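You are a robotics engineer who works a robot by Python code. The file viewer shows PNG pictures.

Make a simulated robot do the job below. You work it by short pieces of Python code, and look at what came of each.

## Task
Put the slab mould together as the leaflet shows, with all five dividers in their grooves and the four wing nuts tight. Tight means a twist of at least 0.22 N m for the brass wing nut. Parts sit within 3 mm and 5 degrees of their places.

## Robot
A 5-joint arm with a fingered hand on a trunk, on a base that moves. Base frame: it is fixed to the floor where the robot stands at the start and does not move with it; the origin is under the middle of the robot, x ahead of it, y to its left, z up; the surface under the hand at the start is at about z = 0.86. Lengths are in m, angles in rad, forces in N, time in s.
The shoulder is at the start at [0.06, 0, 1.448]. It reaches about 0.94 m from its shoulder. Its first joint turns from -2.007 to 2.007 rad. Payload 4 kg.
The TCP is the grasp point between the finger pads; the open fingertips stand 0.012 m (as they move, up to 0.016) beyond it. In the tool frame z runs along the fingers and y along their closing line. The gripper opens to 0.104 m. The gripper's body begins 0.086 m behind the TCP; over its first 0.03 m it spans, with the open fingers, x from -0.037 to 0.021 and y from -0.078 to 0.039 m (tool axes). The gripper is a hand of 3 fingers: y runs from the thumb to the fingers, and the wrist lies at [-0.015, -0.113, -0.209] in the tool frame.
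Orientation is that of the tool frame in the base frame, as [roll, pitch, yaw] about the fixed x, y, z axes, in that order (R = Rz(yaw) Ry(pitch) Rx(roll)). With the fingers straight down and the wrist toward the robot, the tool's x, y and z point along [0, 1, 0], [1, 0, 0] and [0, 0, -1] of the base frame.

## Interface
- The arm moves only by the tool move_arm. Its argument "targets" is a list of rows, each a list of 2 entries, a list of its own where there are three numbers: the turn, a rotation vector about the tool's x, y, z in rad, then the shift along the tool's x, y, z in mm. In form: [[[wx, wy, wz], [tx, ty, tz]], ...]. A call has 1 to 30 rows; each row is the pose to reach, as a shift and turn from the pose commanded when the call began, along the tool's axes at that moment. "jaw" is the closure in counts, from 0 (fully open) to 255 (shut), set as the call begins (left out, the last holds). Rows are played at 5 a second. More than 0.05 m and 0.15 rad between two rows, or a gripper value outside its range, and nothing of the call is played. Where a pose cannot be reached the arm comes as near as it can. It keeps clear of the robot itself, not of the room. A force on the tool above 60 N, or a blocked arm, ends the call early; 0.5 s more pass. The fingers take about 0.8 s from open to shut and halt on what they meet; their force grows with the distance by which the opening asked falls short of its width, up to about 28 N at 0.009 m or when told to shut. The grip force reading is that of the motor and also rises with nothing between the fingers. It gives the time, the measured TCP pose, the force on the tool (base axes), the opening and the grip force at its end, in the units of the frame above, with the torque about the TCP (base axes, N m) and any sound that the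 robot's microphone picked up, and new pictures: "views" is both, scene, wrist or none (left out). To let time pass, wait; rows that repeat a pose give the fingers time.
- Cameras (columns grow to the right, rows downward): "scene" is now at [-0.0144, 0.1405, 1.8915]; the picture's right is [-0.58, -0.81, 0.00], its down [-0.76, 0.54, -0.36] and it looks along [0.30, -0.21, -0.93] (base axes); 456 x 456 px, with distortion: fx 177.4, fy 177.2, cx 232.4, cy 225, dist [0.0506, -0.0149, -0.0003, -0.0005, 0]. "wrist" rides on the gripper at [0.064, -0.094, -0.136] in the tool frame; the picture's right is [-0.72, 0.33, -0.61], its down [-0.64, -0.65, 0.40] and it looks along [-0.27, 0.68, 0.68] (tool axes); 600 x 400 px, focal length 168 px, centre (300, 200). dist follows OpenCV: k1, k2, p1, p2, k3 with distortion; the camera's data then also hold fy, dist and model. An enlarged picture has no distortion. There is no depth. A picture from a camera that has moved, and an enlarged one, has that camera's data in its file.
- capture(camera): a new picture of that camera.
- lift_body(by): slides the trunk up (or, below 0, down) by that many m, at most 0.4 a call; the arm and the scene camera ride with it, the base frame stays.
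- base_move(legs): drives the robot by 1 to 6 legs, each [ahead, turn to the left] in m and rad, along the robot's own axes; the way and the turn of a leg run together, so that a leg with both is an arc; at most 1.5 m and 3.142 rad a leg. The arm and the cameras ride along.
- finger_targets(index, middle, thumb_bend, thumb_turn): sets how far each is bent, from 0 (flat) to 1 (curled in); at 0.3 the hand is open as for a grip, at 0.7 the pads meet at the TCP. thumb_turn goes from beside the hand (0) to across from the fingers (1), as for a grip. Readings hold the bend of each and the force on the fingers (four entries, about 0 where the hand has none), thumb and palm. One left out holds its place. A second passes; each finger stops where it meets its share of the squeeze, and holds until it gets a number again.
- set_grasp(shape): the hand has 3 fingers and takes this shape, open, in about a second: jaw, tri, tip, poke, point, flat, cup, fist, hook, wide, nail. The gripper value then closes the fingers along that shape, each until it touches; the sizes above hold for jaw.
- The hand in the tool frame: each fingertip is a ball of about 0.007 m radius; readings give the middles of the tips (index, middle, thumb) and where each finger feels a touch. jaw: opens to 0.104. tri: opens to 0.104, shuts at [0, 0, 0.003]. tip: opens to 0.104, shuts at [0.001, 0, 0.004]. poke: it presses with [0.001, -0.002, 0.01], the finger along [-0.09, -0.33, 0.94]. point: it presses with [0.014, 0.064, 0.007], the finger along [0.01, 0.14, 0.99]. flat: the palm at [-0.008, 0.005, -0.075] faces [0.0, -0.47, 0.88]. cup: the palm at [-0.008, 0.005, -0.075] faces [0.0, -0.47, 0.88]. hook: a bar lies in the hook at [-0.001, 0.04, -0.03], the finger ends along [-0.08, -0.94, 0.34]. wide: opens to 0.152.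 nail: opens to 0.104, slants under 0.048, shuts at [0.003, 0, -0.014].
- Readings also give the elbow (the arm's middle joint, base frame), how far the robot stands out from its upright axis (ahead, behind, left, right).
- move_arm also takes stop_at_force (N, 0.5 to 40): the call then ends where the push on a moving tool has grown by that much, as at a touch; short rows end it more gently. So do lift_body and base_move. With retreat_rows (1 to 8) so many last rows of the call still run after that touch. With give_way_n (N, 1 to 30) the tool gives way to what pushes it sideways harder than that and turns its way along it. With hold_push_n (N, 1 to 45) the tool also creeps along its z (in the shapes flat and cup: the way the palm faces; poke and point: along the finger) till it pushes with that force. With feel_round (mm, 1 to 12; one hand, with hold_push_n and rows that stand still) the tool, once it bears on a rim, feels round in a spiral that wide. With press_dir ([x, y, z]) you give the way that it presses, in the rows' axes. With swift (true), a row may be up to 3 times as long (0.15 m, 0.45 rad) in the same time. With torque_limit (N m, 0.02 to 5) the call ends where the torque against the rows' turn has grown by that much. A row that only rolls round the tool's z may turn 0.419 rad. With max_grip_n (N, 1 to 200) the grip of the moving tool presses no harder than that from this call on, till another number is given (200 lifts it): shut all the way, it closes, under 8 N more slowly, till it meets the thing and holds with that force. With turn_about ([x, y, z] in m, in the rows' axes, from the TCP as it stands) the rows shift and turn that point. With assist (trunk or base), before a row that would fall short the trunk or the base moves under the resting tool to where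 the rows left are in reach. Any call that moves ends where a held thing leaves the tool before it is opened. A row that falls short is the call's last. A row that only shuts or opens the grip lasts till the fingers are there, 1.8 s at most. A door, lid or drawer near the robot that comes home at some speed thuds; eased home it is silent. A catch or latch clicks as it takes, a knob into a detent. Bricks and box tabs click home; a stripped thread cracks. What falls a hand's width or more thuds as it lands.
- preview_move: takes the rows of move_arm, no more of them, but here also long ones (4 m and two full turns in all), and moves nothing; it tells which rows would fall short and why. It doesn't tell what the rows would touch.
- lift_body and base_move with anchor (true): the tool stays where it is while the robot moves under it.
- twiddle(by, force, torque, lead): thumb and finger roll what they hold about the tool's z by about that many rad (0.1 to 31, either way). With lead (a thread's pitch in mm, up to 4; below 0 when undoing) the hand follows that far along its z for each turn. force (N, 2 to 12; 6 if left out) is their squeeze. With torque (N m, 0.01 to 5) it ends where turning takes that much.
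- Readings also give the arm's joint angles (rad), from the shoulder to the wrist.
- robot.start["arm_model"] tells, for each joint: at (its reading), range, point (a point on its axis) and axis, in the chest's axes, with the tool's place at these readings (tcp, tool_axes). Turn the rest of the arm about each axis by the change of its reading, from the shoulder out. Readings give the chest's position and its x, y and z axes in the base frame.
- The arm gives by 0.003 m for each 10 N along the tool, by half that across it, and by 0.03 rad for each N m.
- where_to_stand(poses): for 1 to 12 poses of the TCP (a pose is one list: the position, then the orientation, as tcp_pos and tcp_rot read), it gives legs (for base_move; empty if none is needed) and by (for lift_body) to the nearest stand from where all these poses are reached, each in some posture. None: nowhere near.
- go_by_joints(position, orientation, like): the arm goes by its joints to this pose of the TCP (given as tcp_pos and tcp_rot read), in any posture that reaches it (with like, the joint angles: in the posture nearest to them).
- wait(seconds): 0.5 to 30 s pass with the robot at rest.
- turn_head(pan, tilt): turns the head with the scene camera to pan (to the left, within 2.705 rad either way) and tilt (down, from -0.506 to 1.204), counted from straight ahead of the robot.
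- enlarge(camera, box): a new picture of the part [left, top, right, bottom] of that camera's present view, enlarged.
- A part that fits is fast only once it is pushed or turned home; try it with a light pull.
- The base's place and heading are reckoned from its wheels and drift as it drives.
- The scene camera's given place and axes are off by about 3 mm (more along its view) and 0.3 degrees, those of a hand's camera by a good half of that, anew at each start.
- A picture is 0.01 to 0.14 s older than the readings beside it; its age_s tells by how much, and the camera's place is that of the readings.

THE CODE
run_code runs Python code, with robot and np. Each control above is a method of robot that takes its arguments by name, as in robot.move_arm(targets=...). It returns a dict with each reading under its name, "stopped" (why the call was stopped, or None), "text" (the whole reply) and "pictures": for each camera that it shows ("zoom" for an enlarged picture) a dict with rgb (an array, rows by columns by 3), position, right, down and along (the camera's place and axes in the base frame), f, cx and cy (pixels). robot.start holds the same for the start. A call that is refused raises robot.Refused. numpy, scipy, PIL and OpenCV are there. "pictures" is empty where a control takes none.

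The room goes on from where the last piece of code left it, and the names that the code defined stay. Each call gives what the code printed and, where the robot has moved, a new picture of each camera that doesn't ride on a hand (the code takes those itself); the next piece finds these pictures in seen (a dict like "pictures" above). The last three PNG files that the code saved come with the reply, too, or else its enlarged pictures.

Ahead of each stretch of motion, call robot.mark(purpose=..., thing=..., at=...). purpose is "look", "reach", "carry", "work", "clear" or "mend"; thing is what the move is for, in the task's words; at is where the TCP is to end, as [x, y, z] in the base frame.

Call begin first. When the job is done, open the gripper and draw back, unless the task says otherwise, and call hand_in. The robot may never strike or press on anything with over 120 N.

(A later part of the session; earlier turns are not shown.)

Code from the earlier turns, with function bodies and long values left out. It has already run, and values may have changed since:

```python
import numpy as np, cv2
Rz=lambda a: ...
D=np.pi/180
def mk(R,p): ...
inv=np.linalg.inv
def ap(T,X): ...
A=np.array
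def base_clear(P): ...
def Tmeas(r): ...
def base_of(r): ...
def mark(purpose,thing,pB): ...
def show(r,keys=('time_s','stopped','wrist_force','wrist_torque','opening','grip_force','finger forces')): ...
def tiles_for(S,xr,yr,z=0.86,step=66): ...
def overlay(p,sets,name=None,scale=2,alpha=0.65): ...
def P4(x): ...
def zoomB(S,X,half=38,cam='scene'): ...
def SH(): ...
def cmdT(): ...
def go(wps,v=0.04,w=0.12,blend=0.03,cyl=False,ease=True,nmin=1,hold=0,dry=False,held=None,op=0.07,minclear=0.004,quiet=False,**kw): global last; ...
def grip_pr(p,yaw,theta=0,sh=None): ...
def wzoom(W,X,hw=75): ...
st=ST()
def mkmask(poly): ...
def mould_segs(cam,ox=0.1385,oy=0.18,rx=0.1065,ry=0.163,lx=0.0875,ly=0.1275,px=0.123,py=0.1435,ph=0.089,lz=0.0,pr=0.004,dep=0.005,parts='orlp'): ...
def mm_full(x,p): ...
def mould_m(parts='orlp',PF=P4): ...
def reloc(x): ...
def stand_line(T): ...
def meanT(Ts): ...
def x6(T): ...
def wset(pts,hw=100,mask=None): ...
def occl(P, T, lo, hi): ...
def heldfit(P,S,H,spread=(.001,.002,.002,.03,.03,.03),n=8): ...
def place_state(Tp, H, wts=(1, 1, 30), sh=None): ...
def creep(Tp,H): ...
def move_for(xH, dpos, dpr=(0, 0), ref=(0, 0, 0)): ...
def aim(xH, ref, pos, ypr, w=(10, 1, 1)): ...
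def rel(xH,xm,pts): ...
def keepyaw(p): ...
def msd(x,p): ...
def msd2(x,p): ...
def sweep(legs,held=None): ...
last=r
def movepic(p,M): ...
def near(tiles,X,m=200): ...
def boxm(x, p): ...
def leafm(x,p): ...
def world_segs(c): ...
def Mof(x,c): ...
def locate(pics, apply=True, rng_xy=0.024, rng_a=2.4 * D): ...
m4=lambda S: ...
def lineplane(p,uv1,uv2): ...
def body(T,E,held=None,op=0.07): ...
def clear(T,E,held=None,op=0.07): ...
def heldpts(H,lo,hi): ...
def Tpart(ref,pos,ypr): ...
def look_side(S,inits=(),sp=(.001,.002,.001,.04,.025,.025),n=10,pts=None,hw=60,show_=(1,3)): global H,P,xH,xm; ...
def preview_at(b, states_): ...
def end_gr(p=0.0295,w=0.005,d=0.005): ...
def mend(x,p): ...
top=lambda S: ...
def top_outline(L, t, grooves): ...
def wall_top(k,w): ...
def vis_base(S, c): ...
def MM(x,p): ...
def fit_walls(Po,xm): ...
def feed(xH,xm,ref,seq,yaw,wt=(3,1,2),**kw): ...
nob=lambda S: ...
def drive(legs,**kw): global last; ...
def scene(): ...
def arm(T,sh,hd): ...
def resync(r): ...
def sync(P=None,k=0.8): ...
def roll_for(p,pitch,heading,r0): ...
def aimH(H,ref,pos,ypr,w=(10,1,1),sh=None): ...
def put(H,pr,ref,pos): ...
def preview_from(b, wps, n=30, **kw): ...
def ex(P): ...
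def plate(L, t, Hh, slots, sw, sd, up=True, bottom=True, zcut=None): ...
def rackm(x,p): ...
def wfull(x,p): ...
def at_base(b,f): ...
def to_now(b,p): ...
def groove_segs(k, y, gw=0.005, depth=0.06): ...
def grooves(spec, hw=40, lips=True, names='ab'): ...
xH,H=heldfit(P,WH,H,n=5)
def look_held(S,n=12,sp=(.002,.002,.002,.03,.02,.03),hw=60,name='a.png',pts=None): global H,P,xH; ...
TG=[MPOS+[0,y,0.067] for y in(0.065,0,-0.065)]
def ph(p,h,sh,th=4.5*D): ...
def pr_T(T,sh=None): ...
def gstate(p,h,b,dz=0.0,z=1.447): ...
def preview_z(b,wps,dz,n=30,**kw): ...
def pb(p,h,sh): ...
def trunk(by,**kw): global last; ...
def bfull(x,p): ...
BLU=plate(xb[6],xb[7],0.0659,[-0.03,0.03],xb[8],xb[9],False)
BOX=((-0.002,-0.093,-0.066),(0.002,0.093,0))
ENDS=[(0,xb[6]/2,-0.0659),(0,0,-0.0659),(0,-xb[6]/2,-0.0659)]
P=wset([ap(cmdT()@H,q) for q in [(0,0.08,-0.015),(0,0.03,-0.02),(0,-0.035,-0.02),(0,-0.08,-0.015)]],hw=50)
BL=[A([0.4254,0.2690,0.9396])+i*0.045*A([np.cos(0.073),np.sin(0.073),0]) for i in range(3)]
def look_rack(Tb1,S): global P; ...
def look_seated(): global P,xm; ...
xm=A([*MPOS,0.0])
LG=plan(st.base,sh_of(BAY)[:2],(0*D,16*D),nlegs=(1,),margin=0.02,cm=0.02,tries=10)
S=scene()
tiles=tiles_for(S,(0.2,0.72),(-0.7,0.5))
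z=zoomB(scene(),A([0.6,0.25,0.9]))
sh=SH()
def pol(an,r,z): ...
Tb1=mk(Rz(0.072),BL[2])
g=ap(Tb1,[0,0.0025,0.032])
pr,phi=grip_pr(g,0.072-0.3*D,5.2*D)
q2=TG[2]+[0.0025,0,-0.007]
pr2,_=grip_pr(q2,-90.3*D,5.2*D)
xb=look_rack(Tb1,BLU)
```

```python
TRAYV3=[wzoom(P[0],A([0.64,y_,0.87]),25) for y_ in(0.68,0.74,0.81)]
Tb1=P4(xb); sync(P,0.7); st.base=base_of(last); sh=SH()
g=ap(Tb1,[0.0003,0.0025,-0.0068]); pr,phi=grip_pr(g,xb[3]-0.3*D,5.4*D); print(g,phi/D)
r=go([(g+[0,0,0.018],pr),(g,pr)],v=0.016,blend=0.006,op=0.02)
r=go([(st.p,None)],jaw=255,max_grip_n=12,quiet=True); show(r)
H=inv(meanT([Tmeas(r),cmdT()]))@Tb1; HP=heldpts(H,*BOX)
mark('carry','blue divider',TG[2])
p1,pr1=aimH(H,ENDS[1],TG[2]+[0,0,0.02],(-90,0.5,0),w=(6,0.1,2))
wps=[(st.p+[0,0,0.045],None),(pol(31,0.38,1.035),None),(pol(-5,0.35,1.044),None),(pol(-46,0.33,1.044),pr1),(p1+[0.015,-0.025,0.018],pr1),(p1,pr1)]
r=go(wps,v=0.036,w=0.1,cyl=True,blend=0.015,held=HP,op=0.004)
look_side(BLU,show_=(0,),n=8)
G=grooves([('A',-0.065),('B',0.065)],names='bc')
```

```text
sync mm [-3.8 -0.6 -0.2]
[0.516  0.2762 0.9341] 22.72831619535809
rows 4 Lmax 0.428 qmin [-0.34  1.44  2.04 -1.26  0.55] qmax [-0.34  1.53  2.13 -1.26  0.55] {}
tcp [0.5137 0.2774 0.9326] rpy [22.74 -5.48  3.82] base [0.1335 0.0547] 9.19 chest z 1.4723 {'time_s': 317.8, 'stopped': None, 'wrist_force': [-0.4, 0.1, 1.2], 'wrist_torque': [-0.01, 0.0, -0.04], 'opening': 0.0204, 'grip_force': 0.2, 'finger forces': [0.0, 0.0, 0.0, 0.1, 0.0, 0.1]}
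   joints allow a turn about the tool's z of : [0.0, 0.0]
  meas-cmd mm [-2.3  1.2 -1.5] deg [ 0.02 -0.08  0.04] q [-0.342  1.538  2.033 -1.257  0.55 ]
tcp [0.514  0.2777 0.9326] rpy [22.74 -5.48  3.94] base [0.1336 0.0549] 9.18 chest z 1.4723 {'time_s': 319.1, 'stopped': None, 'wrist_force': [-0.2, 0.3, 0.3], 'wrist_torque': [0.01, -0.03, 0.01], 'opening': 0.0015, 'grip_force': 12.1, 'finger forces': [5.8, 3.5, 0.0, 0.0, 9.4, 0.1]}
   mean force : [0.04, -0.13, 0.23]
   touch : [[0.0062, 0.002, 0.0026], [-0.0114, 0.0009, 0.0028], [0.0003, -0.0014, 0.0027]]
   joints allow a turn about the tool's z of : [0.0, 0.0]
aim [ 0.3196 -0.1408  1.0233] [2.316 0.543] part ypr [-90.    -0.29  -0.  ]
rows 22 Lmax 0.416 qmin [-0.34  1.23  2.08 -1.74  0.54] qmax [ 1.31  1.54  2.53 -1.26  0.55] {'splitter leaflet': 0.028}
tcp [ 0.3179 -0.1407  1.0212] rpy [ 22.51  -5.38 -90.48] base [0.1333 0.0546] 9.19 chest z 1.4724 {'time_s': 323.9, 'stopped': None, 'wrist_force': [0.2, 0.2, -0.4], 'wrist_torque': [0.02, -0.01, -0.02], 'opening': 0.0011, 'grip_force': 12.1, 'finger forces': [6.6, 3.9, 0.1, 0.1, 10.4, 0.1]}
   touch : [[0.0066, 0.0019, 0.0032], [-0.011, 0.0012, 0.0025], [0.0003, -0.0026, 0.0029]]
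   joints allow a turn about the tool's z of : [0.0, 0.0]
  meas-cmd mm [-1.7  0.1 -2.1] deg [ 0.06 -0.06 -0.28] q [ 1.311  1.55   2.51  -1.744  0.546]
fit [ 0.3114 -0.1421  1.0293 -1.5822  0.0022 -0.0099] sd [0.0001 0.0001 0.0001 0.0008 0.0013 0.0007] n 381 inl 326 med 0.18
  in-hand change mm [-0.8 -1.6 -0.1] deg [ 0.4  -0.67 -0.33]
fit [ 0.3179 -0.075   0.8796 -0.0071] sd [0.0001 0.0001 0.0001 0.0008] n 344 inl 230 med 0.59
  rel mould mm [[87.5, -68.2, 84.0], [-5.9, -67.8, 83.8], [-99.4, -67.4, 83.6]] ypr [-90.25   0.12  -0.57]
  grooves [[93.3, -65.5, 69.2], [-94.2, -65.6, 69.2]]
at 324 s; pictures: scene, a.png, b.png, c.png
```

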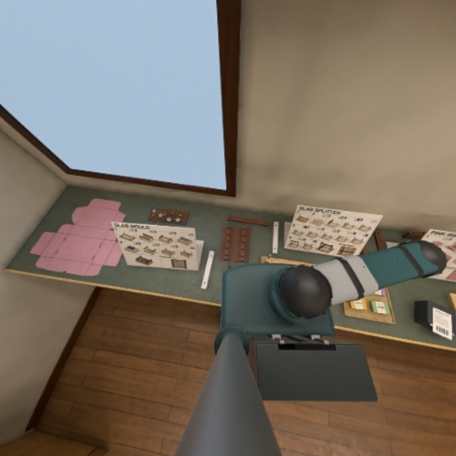

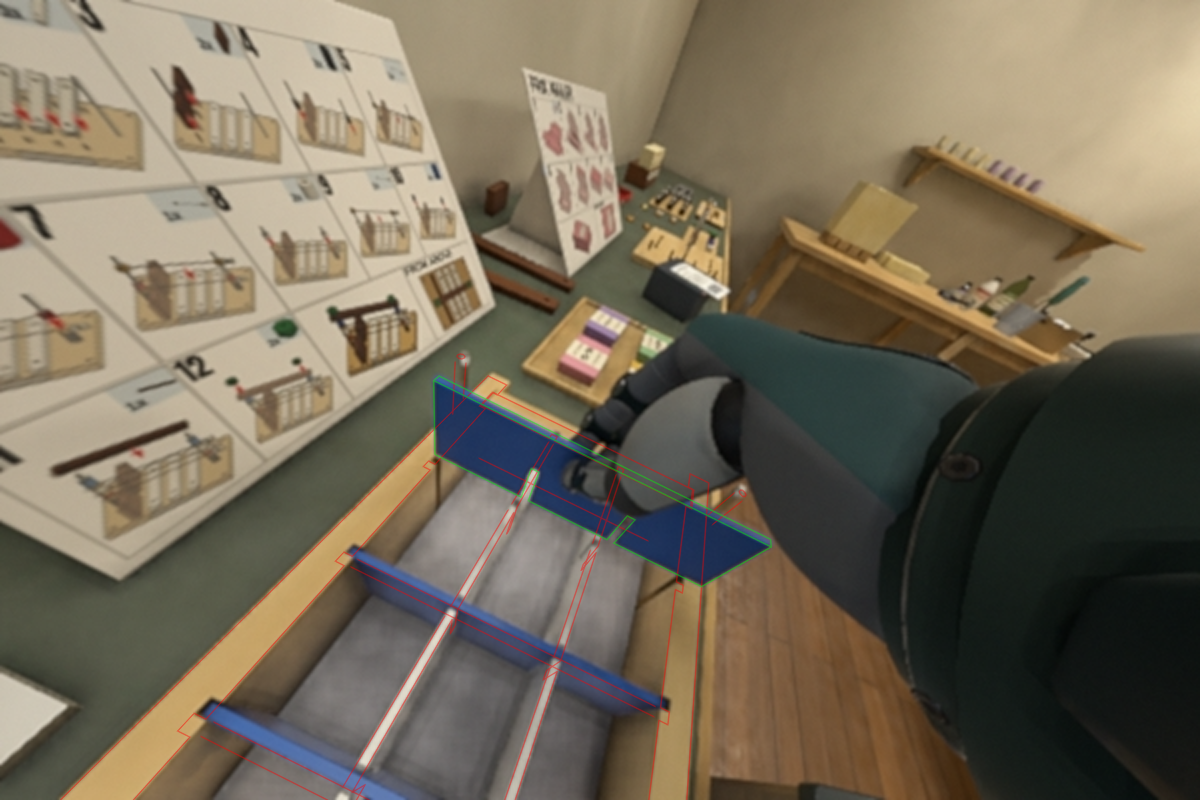

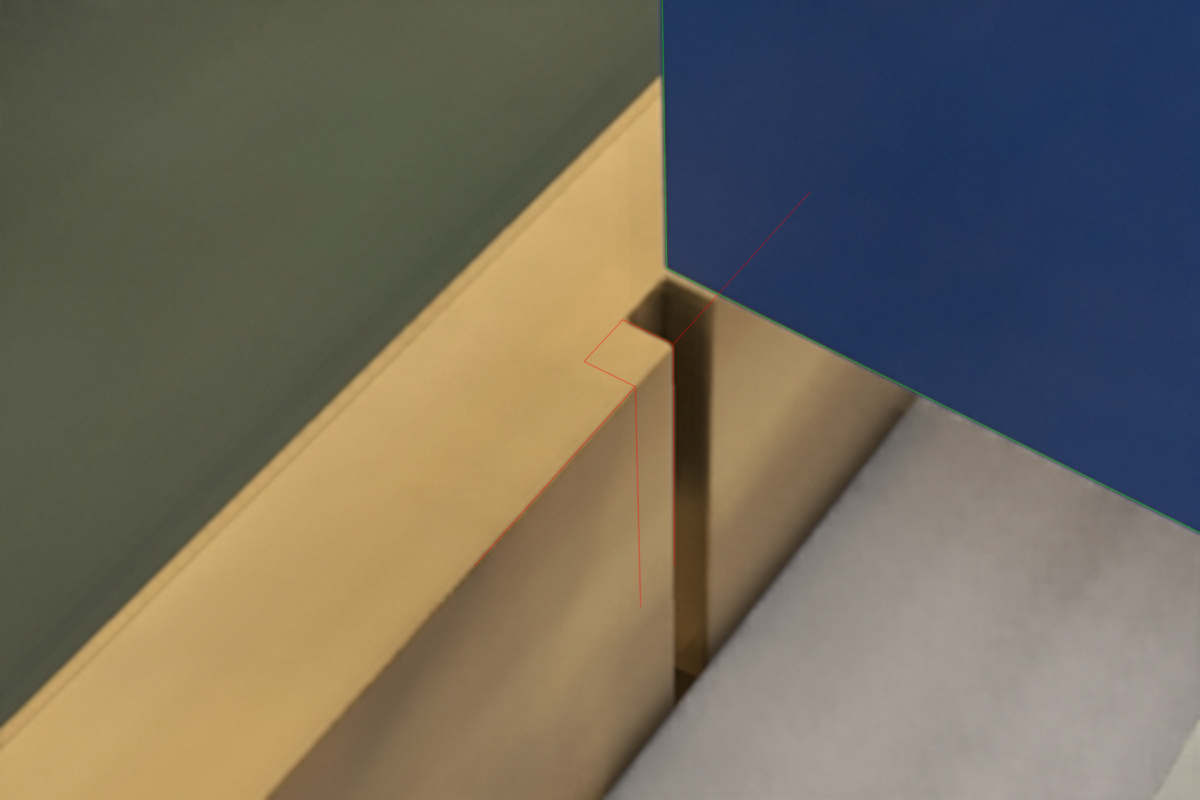

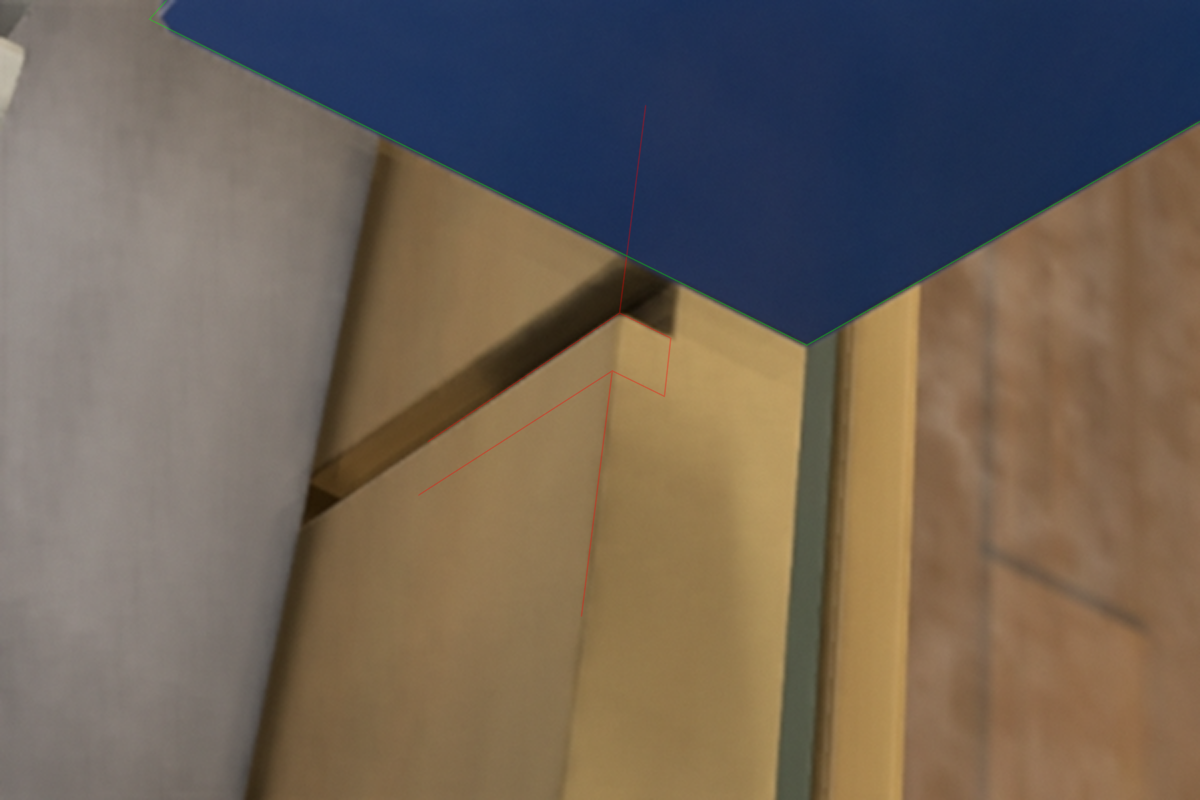

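```python
xm=xm+[0,-0.005,0,0]
look_side(BLU,show_=(0,),n=3); G=grooves([('A',-0.065),('B',0.065)],names='bc')
aim(xH,ENDS[1],ap(P4(xm),A([-0.4,G[:,1].mean(),73])/1000),(-90+xm[3]/D,0,0),(6,0.1,2));
```

```text
fit [ 0.3114 -0.1421  1.0293 -1.5822  0.0022 -0.01  ] sd [0.0001 0.0001 0.0001 0.0008 0.0013 0.0007] n 380 inl 325 med 0.18
  in-hand change mm [-0. -0.  0.] deg [ 0. -0.  0.]
fit [ 0.318  -0.0799  0.8799 -0.0078] sd [0.     0.0001 0.0001 0.0006] n 428 inl 315 med 0.50
  rel mould mm [[87.4, -63.3, 83.7], [-6.0, -63.0, 83.5], [-99.5, -62.6, 83.2]] ypr [-90.21   0.13  -0.57]
  grooves [[93.1, -65.4, 69.2], [-94.1, -65.7, 69.2]]
aim [ 0.3248 -0.144   1.0129] [2.322 0.557] part ypr [-90.45   0.48   0.  ]
at 324 s; pictures: a.png, b.png, c.png
```

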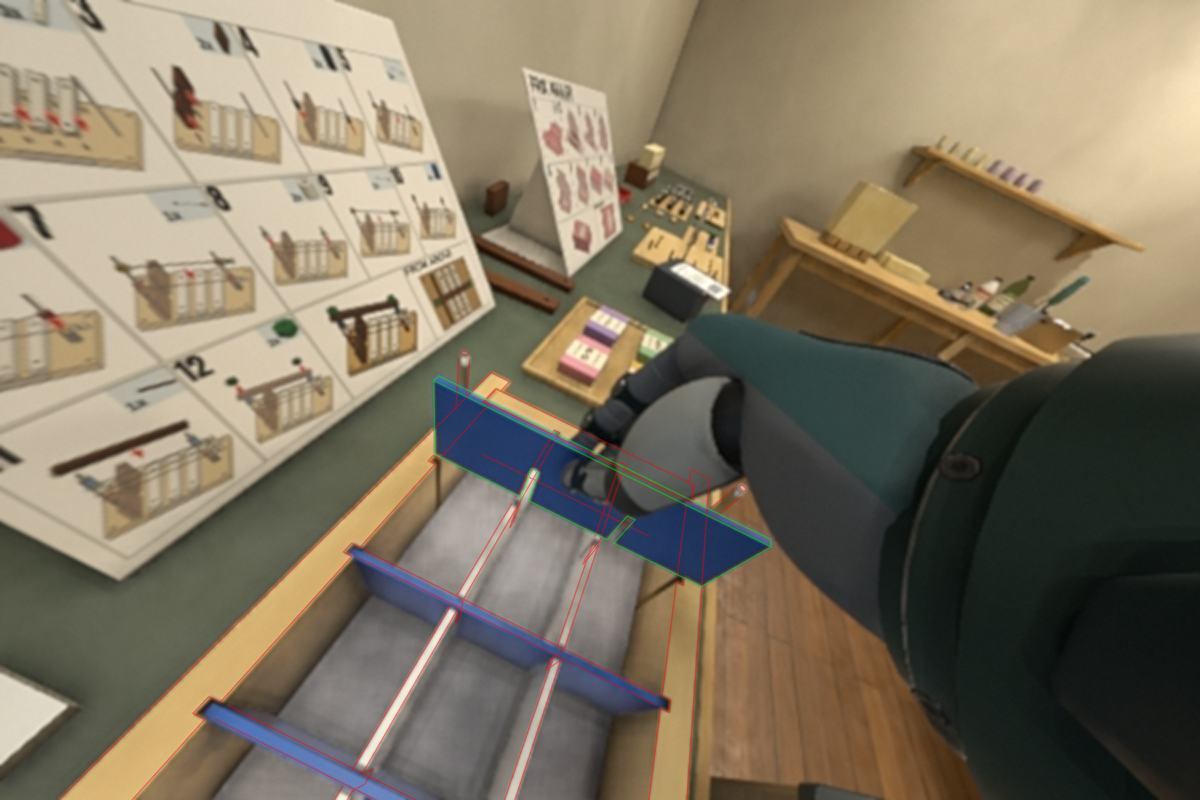

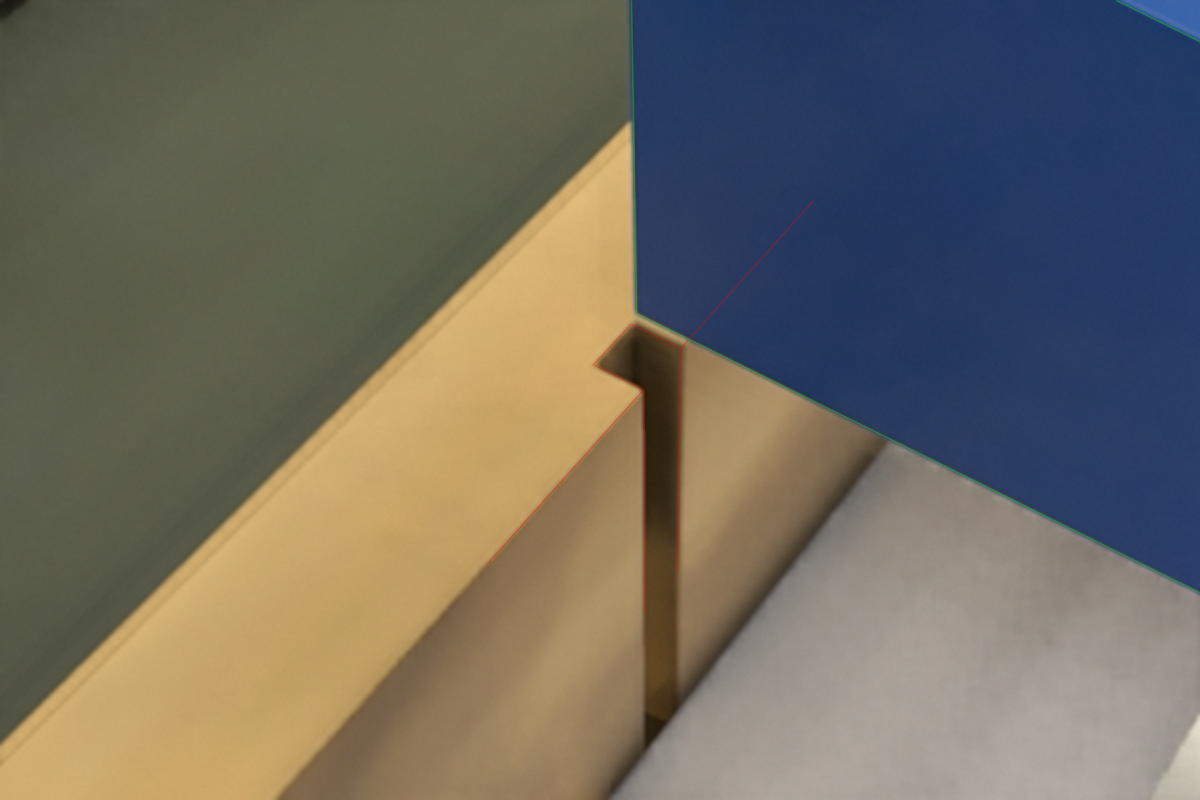

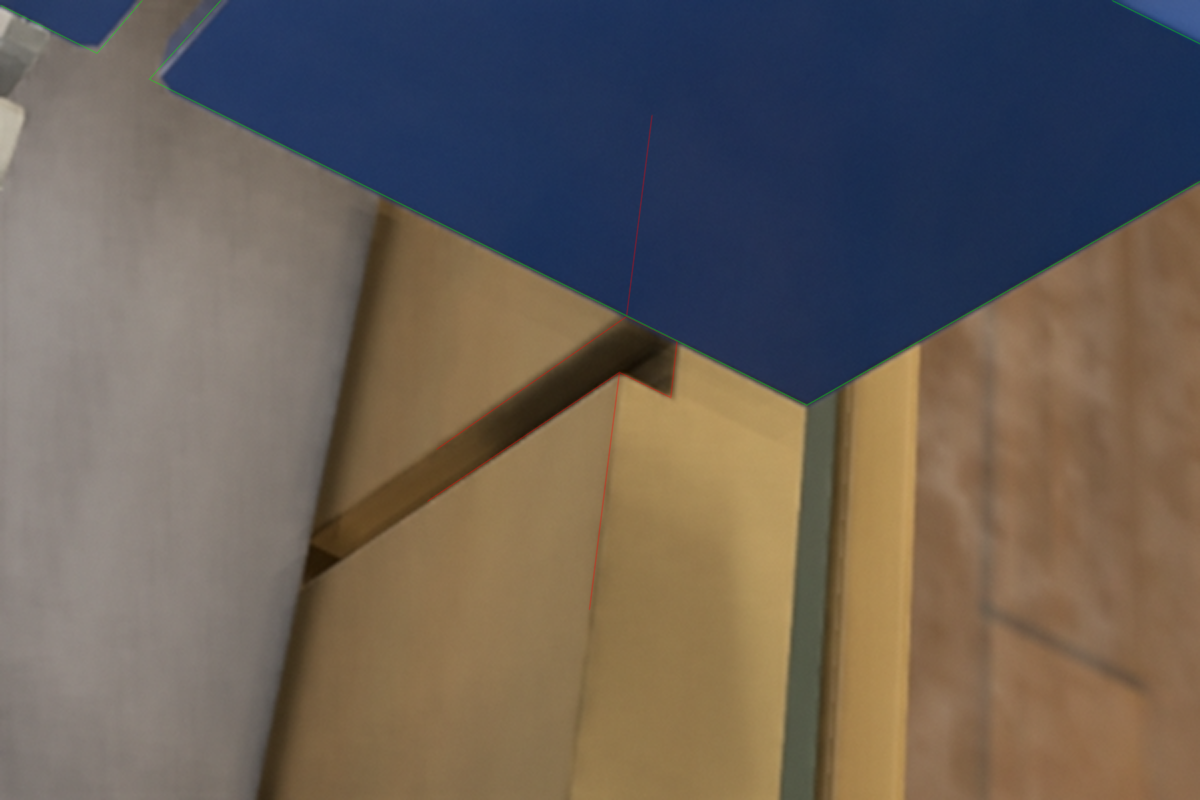

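```python
r=feed(xH,xm,ENDS[1],[(-0.5,-65.55,73.5,0,0)],-89.92,wt=(6,0.1,2),v=0.005,w=0.02,op=0.004)
look_side(BLU,show_=(),n=4); G=grooves([('A',-0.065),('B',0.065)])
```

```text
ypr [-90.4   0.4   0. ]
rows 3 Lmax 0.295 qmin [ 1.29  1.54  2.48 -1.73  0.55] qmax [ 1.3   1.55  2.51 -1.71  0.55] {}
tcp [ 0.3236 -0.1429  1.0115] rpy [ 22.42  -4.69 -89.78] base [0.1335 0.0544] 9.18 chest z 1.4723 {'time_s': 324.9, 'stopped': None, 'wrist_force': [-0.4, -0.4, 0.0], 'wrist_torque': [0.02, -0.01, 0.01], 'opening': 0.0011, 'grip_force': 12.2, 'finger forces': [6.5, 3.9, 0.0, 0.0, 10.4, 0.0]}
   touch : [[0.0068, 0.0017, 0.0028], [-0.0103, 0.0014, 0.0024], [0.0009, -0.0017, 0.0032]]
   joints allow a turn about the tool's z of : [0.0, 0.0]
  meas-cmd mm [-1.2  1.1 -1.9] deg [0.18 0.3  0.12] q [ 1.295  1.555  2.478 -1.709  0.552]
fit [ 0.3167 -0.1441  1.0181 -1.5711  0.0052  0.0009] sd [0.0001 0.0001 0.0001 0.0008 0.0013 0.0007] n 380 inl 341 med 0.18
  in-hand change mm [ 0. -0. -0.] deg [0.06 0.01 0.03]
fit [ 0.3185 -0.0786  0.8779 -0.005 ] sd [0.     0.0001 0.0001 0.0004] n 473 inl 348 med 0.43
  rel mould mm [[92.4, -65.0, 74.8], [-1.1, -65.5, 74.3], [-94.5, -65.9, 73.8]] ypr [-89.73   0.3    0.05]
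  grooves [[93.3, -65.5, 69.2], [-94.1, -65.7, 69.2]]
at 325 s; pictures: scene, a.png, b.png
```

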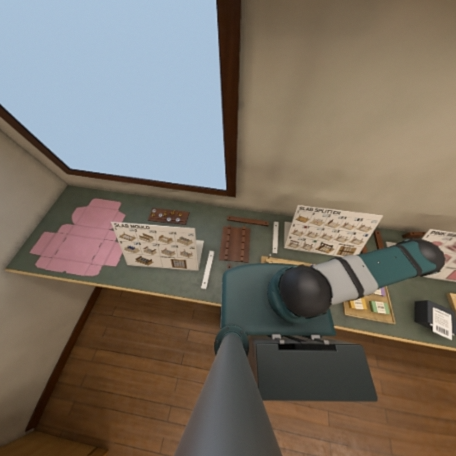

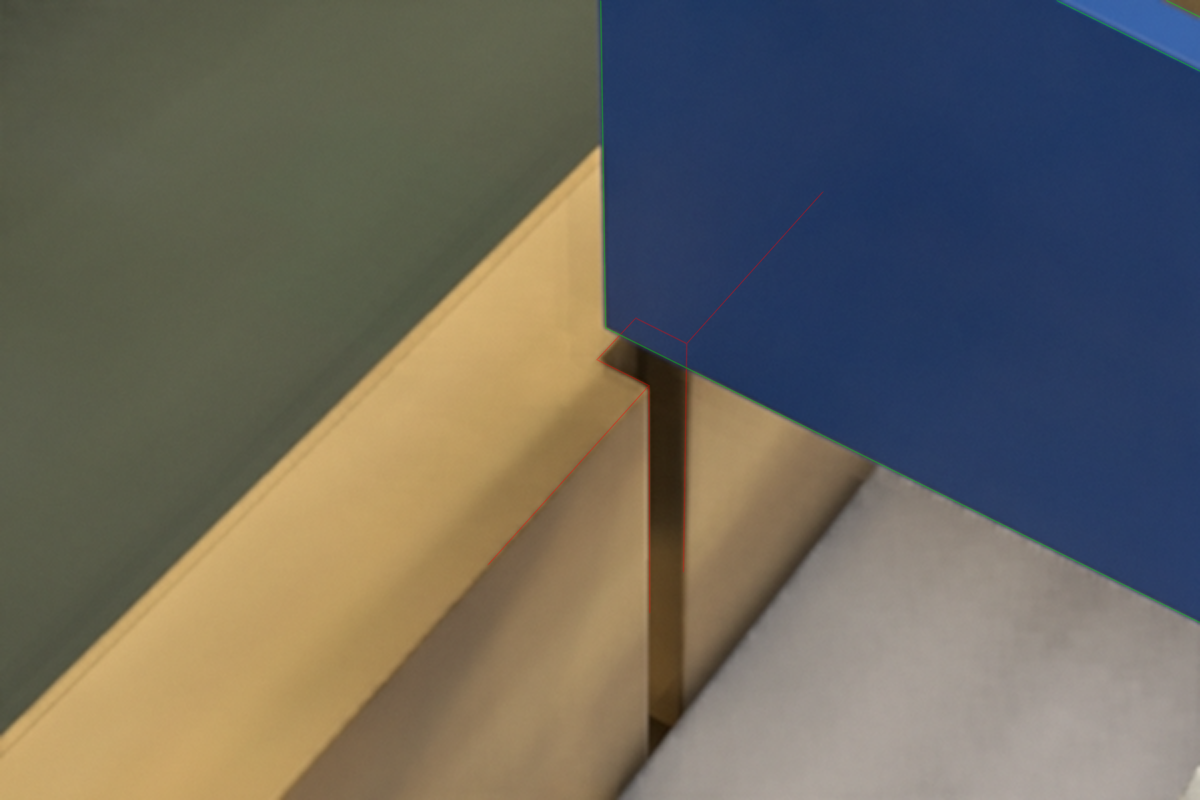

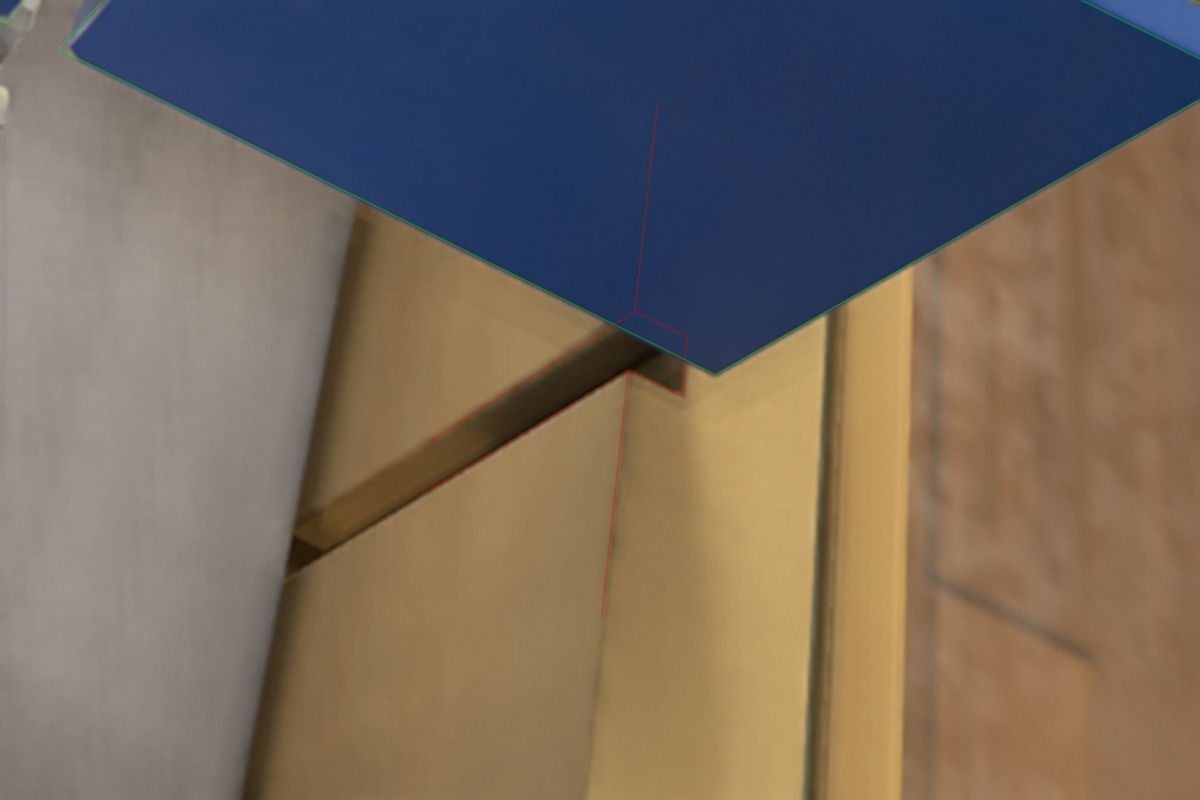

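```python
r=feed(xH,xm,ENDS[1],[(-0.35,-65.6,72.0,0,0),(-0.35,-65.6,63,0,0)],-89.92,wt=(6,0.1,2),v=0.003,w=0.02,op=0.004,stop_at_force=4)
look_side(BLU,show_=(),n=4); G=grooves([('A',-0.065),('B',0.065)])
```

```text
ypr [-90.2   0.6   0. ]   ypr [-90.2   0.6   0. ]
rows 4 Lmax 0.307 qmin [ 1.29  1.56  2.45 -1.71  0.56] qmax [ 1.29  1.58  2.47 -1.71  0.56] {}
tcp [ 0.3227 -0.1433  0.9992] rpy [ 23.06  -4.78 -90.34] base [0.1335 0.0546] 9.19 chest z 1.4723 {'time_s': 326.1, 'stopped': None, 'wrist_force': [-0.5, -0.5, 0.0], 'wrist_torque': [0.03, 0.05, -0.02], 'opening': 0.0012, 'grip_force': 11.5, 'finger forces': [6.4, 4.2, 0.0, 0.0, 10.5, 0.0]}
   touch : [[0.0063, 0.0016, 0.0033], [-0.0108, 0.0012, 0.0033], [-0.0006, -0.002, 0.0026]]
   joints allow a turn about the tool's z of : [0.0, 0.0]
  meas-cmd mm [-2.5  0.8 -3. ] deg [ 0.14 -0.03 -0.18] q [ 1.297  1.588  2.443 -1.707  0.562]
fit [ 0.3167 -0.1444  1.0091 -1.5915 -0.0543 -0.005 ] sd [0.0001 0.0001 0.0001 0.001  0.0015 0.0006] n 385 inl 341 med 0.12
  in-hand change mm [-0.2  0.8  0.5] deg [-3.79 -0.37 -0.71]
fit [ 0.3173 -0.0798  0.8791 -0.0059] sd [0.     0.0001 0.0001 0.0005] n 461 inl 347 med 0.42
  rel mould mm [[89.6, -66.3, 59.0], [-3.7, -64.9, 64.1], [-97.0, -63.5, 69.2]] ypr [-90.85  -3.11  -0.29]
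  grooves [[93.9, -65.0, 69.2], [-94.2, -65.6, 69.2]]
at 326 s; pictures: scene, a.png, b.png
```

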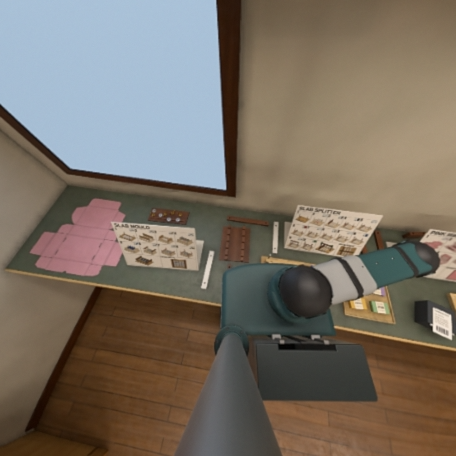

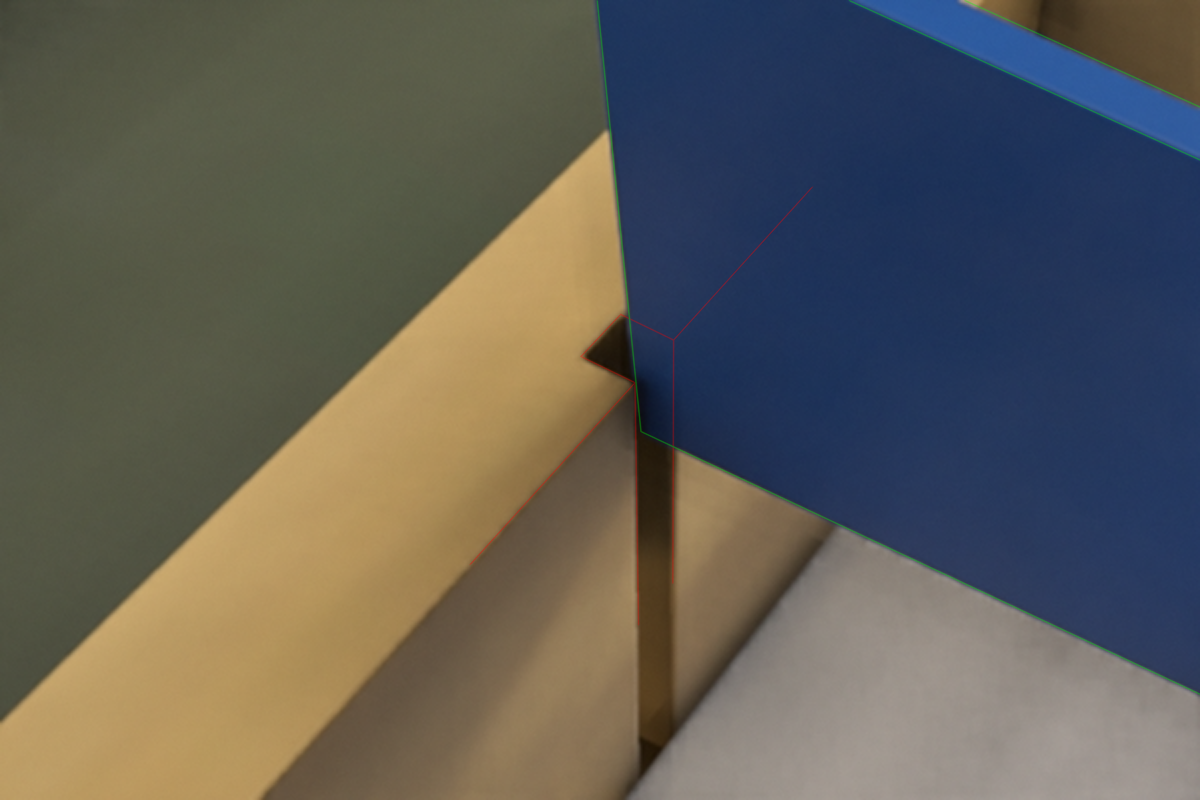

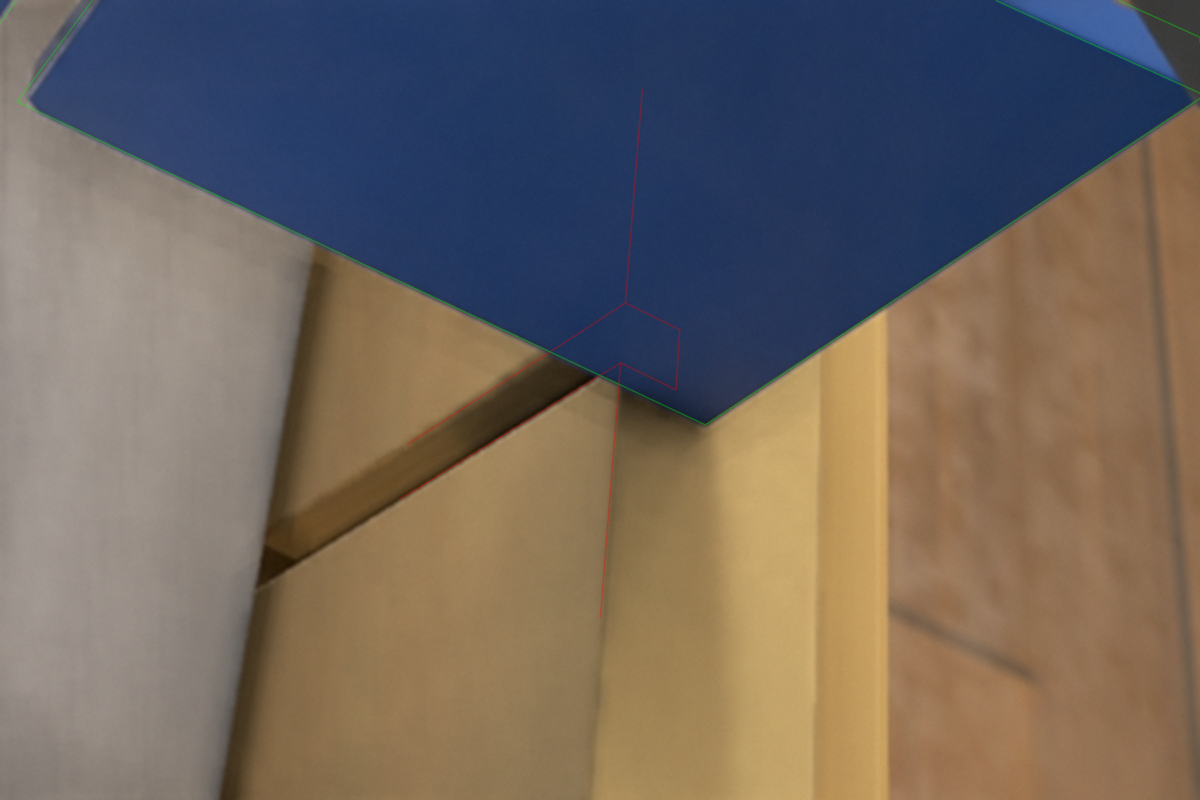

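```python
p0=st.p.copy()
r=go([(p0+[0.0012,0,0.002],None),(p0+[0.003,-0.0008,0.0025],None)],v=0.0015,blend=0,ease=False,op=0.004,stop_at_force=4)
look_side(BLU,show_=(),n=4); G=grooves([('A',-0.065),('B',0.065)])
```

```text
rows 3 Lmax 0.306 qmin [ 1.28  1.57  2.45 -1.71  0.56] qmax [ 1.29  1.58  2.45 -1.7   0.56] {}
tcp [ 0.3268 -0.1438  1.0021] rpy [ 23.    -4.62 -89.87] base [0.1335 0.0544] 9.18 chest z 1.4723 {'time_s': 327.0, 'stopped': None, 'wrist_force': [0.0, 0.2, -1.0], 'wrist_torque': [0.05, 0.02, 0.03], 'opening': 0.0012, 'grip_force': 11.8, 'finger forces': [6.5, 4.1, 0.0, 0.0, 10.5, 0.0]}
   touch : [[0.0061, 0.0019, 0.0022], [-0.011, 0.0009, 0.0029], [0.0003, -0.0025, 0.0029]]
   joints allow a turn about the tool's z of : [0.0, 0.0]
  meas-cmd mm [-1.4  1.1 -2.6] deg [ 0.3   0.03 -0.27] q [ 1.286  1.573  2.45  -1.698  0.562]
fit [ 0.3201 -0.1452  1.0111 -1.5782 -0.0267  0.001 ] sd [0.0001 0.0001 0.0001 0.001  0.0014 0.0007] n 384 inl 330 med 0.18
  in-hand change mm [ 0.1 -0.3 -0.3] deg [1.63 0.28 0.26]
fit [ 0.3186 -0.0792  0.8793 -0.0051] sd [0.     0.0001 0.0001 0.0006] n 474 inl 376 med 0.34
  rel mould mm [[93.5, -66.1, 63.5], [0.1, -65.9, 66.0], [-93.3, -65.7, 68.5]] ypr [-90.13  -1.53   0.05]
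  grooves [[93.7, -65.5, 69.2], [-94.2, -65.5, 69.2]]
at 327 s; pictures: scene, a.png, b.png
```

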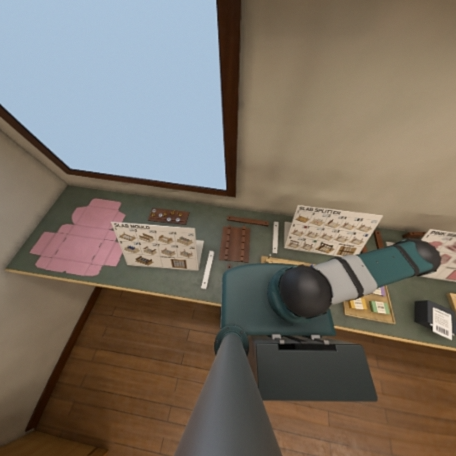

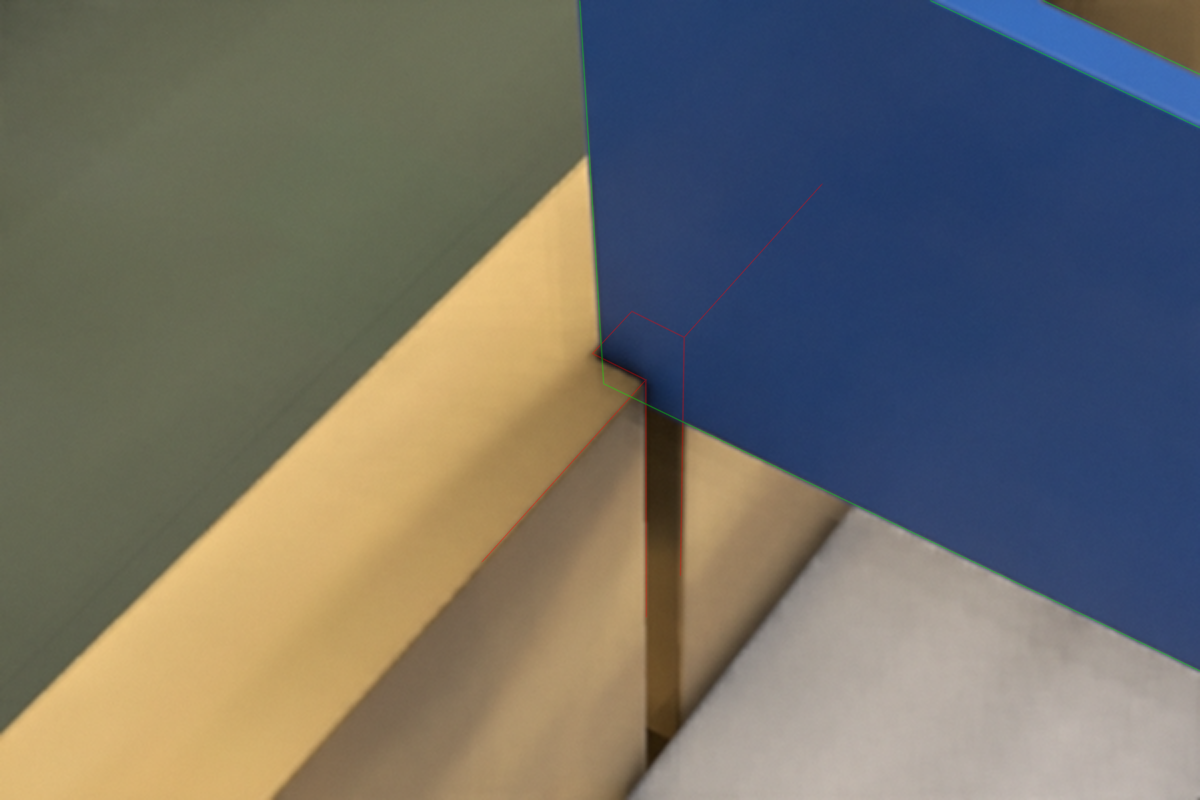

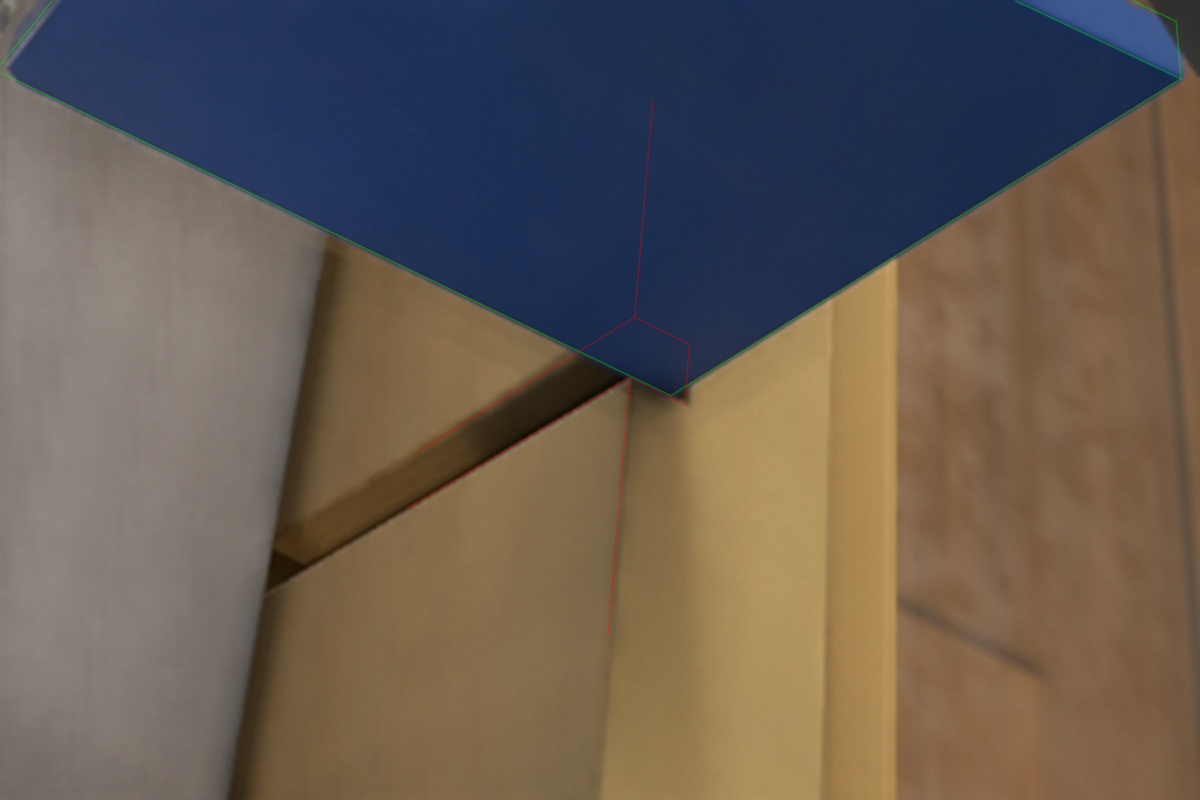

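```python
p1,pr1=aim(xH,ENDS[1],ap(P4(xm),A([-0.2,-65.6,53])/1000),(-90+xm[3]/D,-0.1,0),(0.1,3,2))
r=go([(st.p+[-0.0002,0,-0.005],None),(p1,pr1)],v=0.0025,w=0.012,blend=0,ease=False,op=0.004,stop_at_force=4)
look_side(BLU,show_=(),n=5); G=grooves([('A',-0.065),('B',0.065)])
```

```text
aim [ 0.3264 -0.1448  0.9919] [2.307 0.591] part ypr [-92.08  -0.1   -0.  ]
rows 6 Lmax 0.319 qmin [ 1.28  1.57  2.41 -1.72  0.56] qmax [ 1.29  1.62  2.45 -1.7   0.59] {}
tcp [ 0.3247 -0.1431  0.9903] rpy [ 24.33  -4.94 -91.63] base [0.1334 0.0545] 9.18 chest z 1.4723 {'time_s': 328.7, 'stopped': None, 'wrist_force': [-0.1, 0.4, -1.4], 'wrist_torque': [0.05, -0.02, 0.0], 'opening': 0.0005, 'grip_force': 11.8, 'finger forces': [6.5, 4.0, 0.0, 0.1, 10.4, 0.0]}
   touch : [[0.0059, 0.0016, 0.0026], [-0.0115, 0.0019, 0.0026], [-0.0002, -0.0022, 0.0023]]
   joints allow a turn about the tool's z of : [0.0, 0.0]
  meas-cmd mm [-1.7  1.7 -1.6] deg [ 0.06  0.13 -0.25] q [ 1.295  1.625  2.405 -1.721  0.59 ]
fit [ 0.3182 -0.1461  0.9986 -1.5748  0.0116 -0.0119] sd [0.0001 0.0001 0.0001 0.001  0.0015 0.0007] n 377 inl 333 med 0.15
  in-hand change mm [ 0.2 -0.4 -0.3] deg [ 0.75 -0.36  1.63]
fit [ 0.3183 -0.0795  0.8809 -0.0049] sd [0.     0.0001 0.0001 0.0007] n 443 inl 338 med 0.46
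  rel mould mm [[94.4, -67.3, 52.9], [1.0, -67.4, 51.9], [-92.4, -67.5, 50.8]] ypr [-89.95   0.66  -0.68]
  grooves [[94.2, -66.3, 69.2], [-94.1, -66.4, 69.2]]
at 329 s; pictures: scene, a.png, b.png
```

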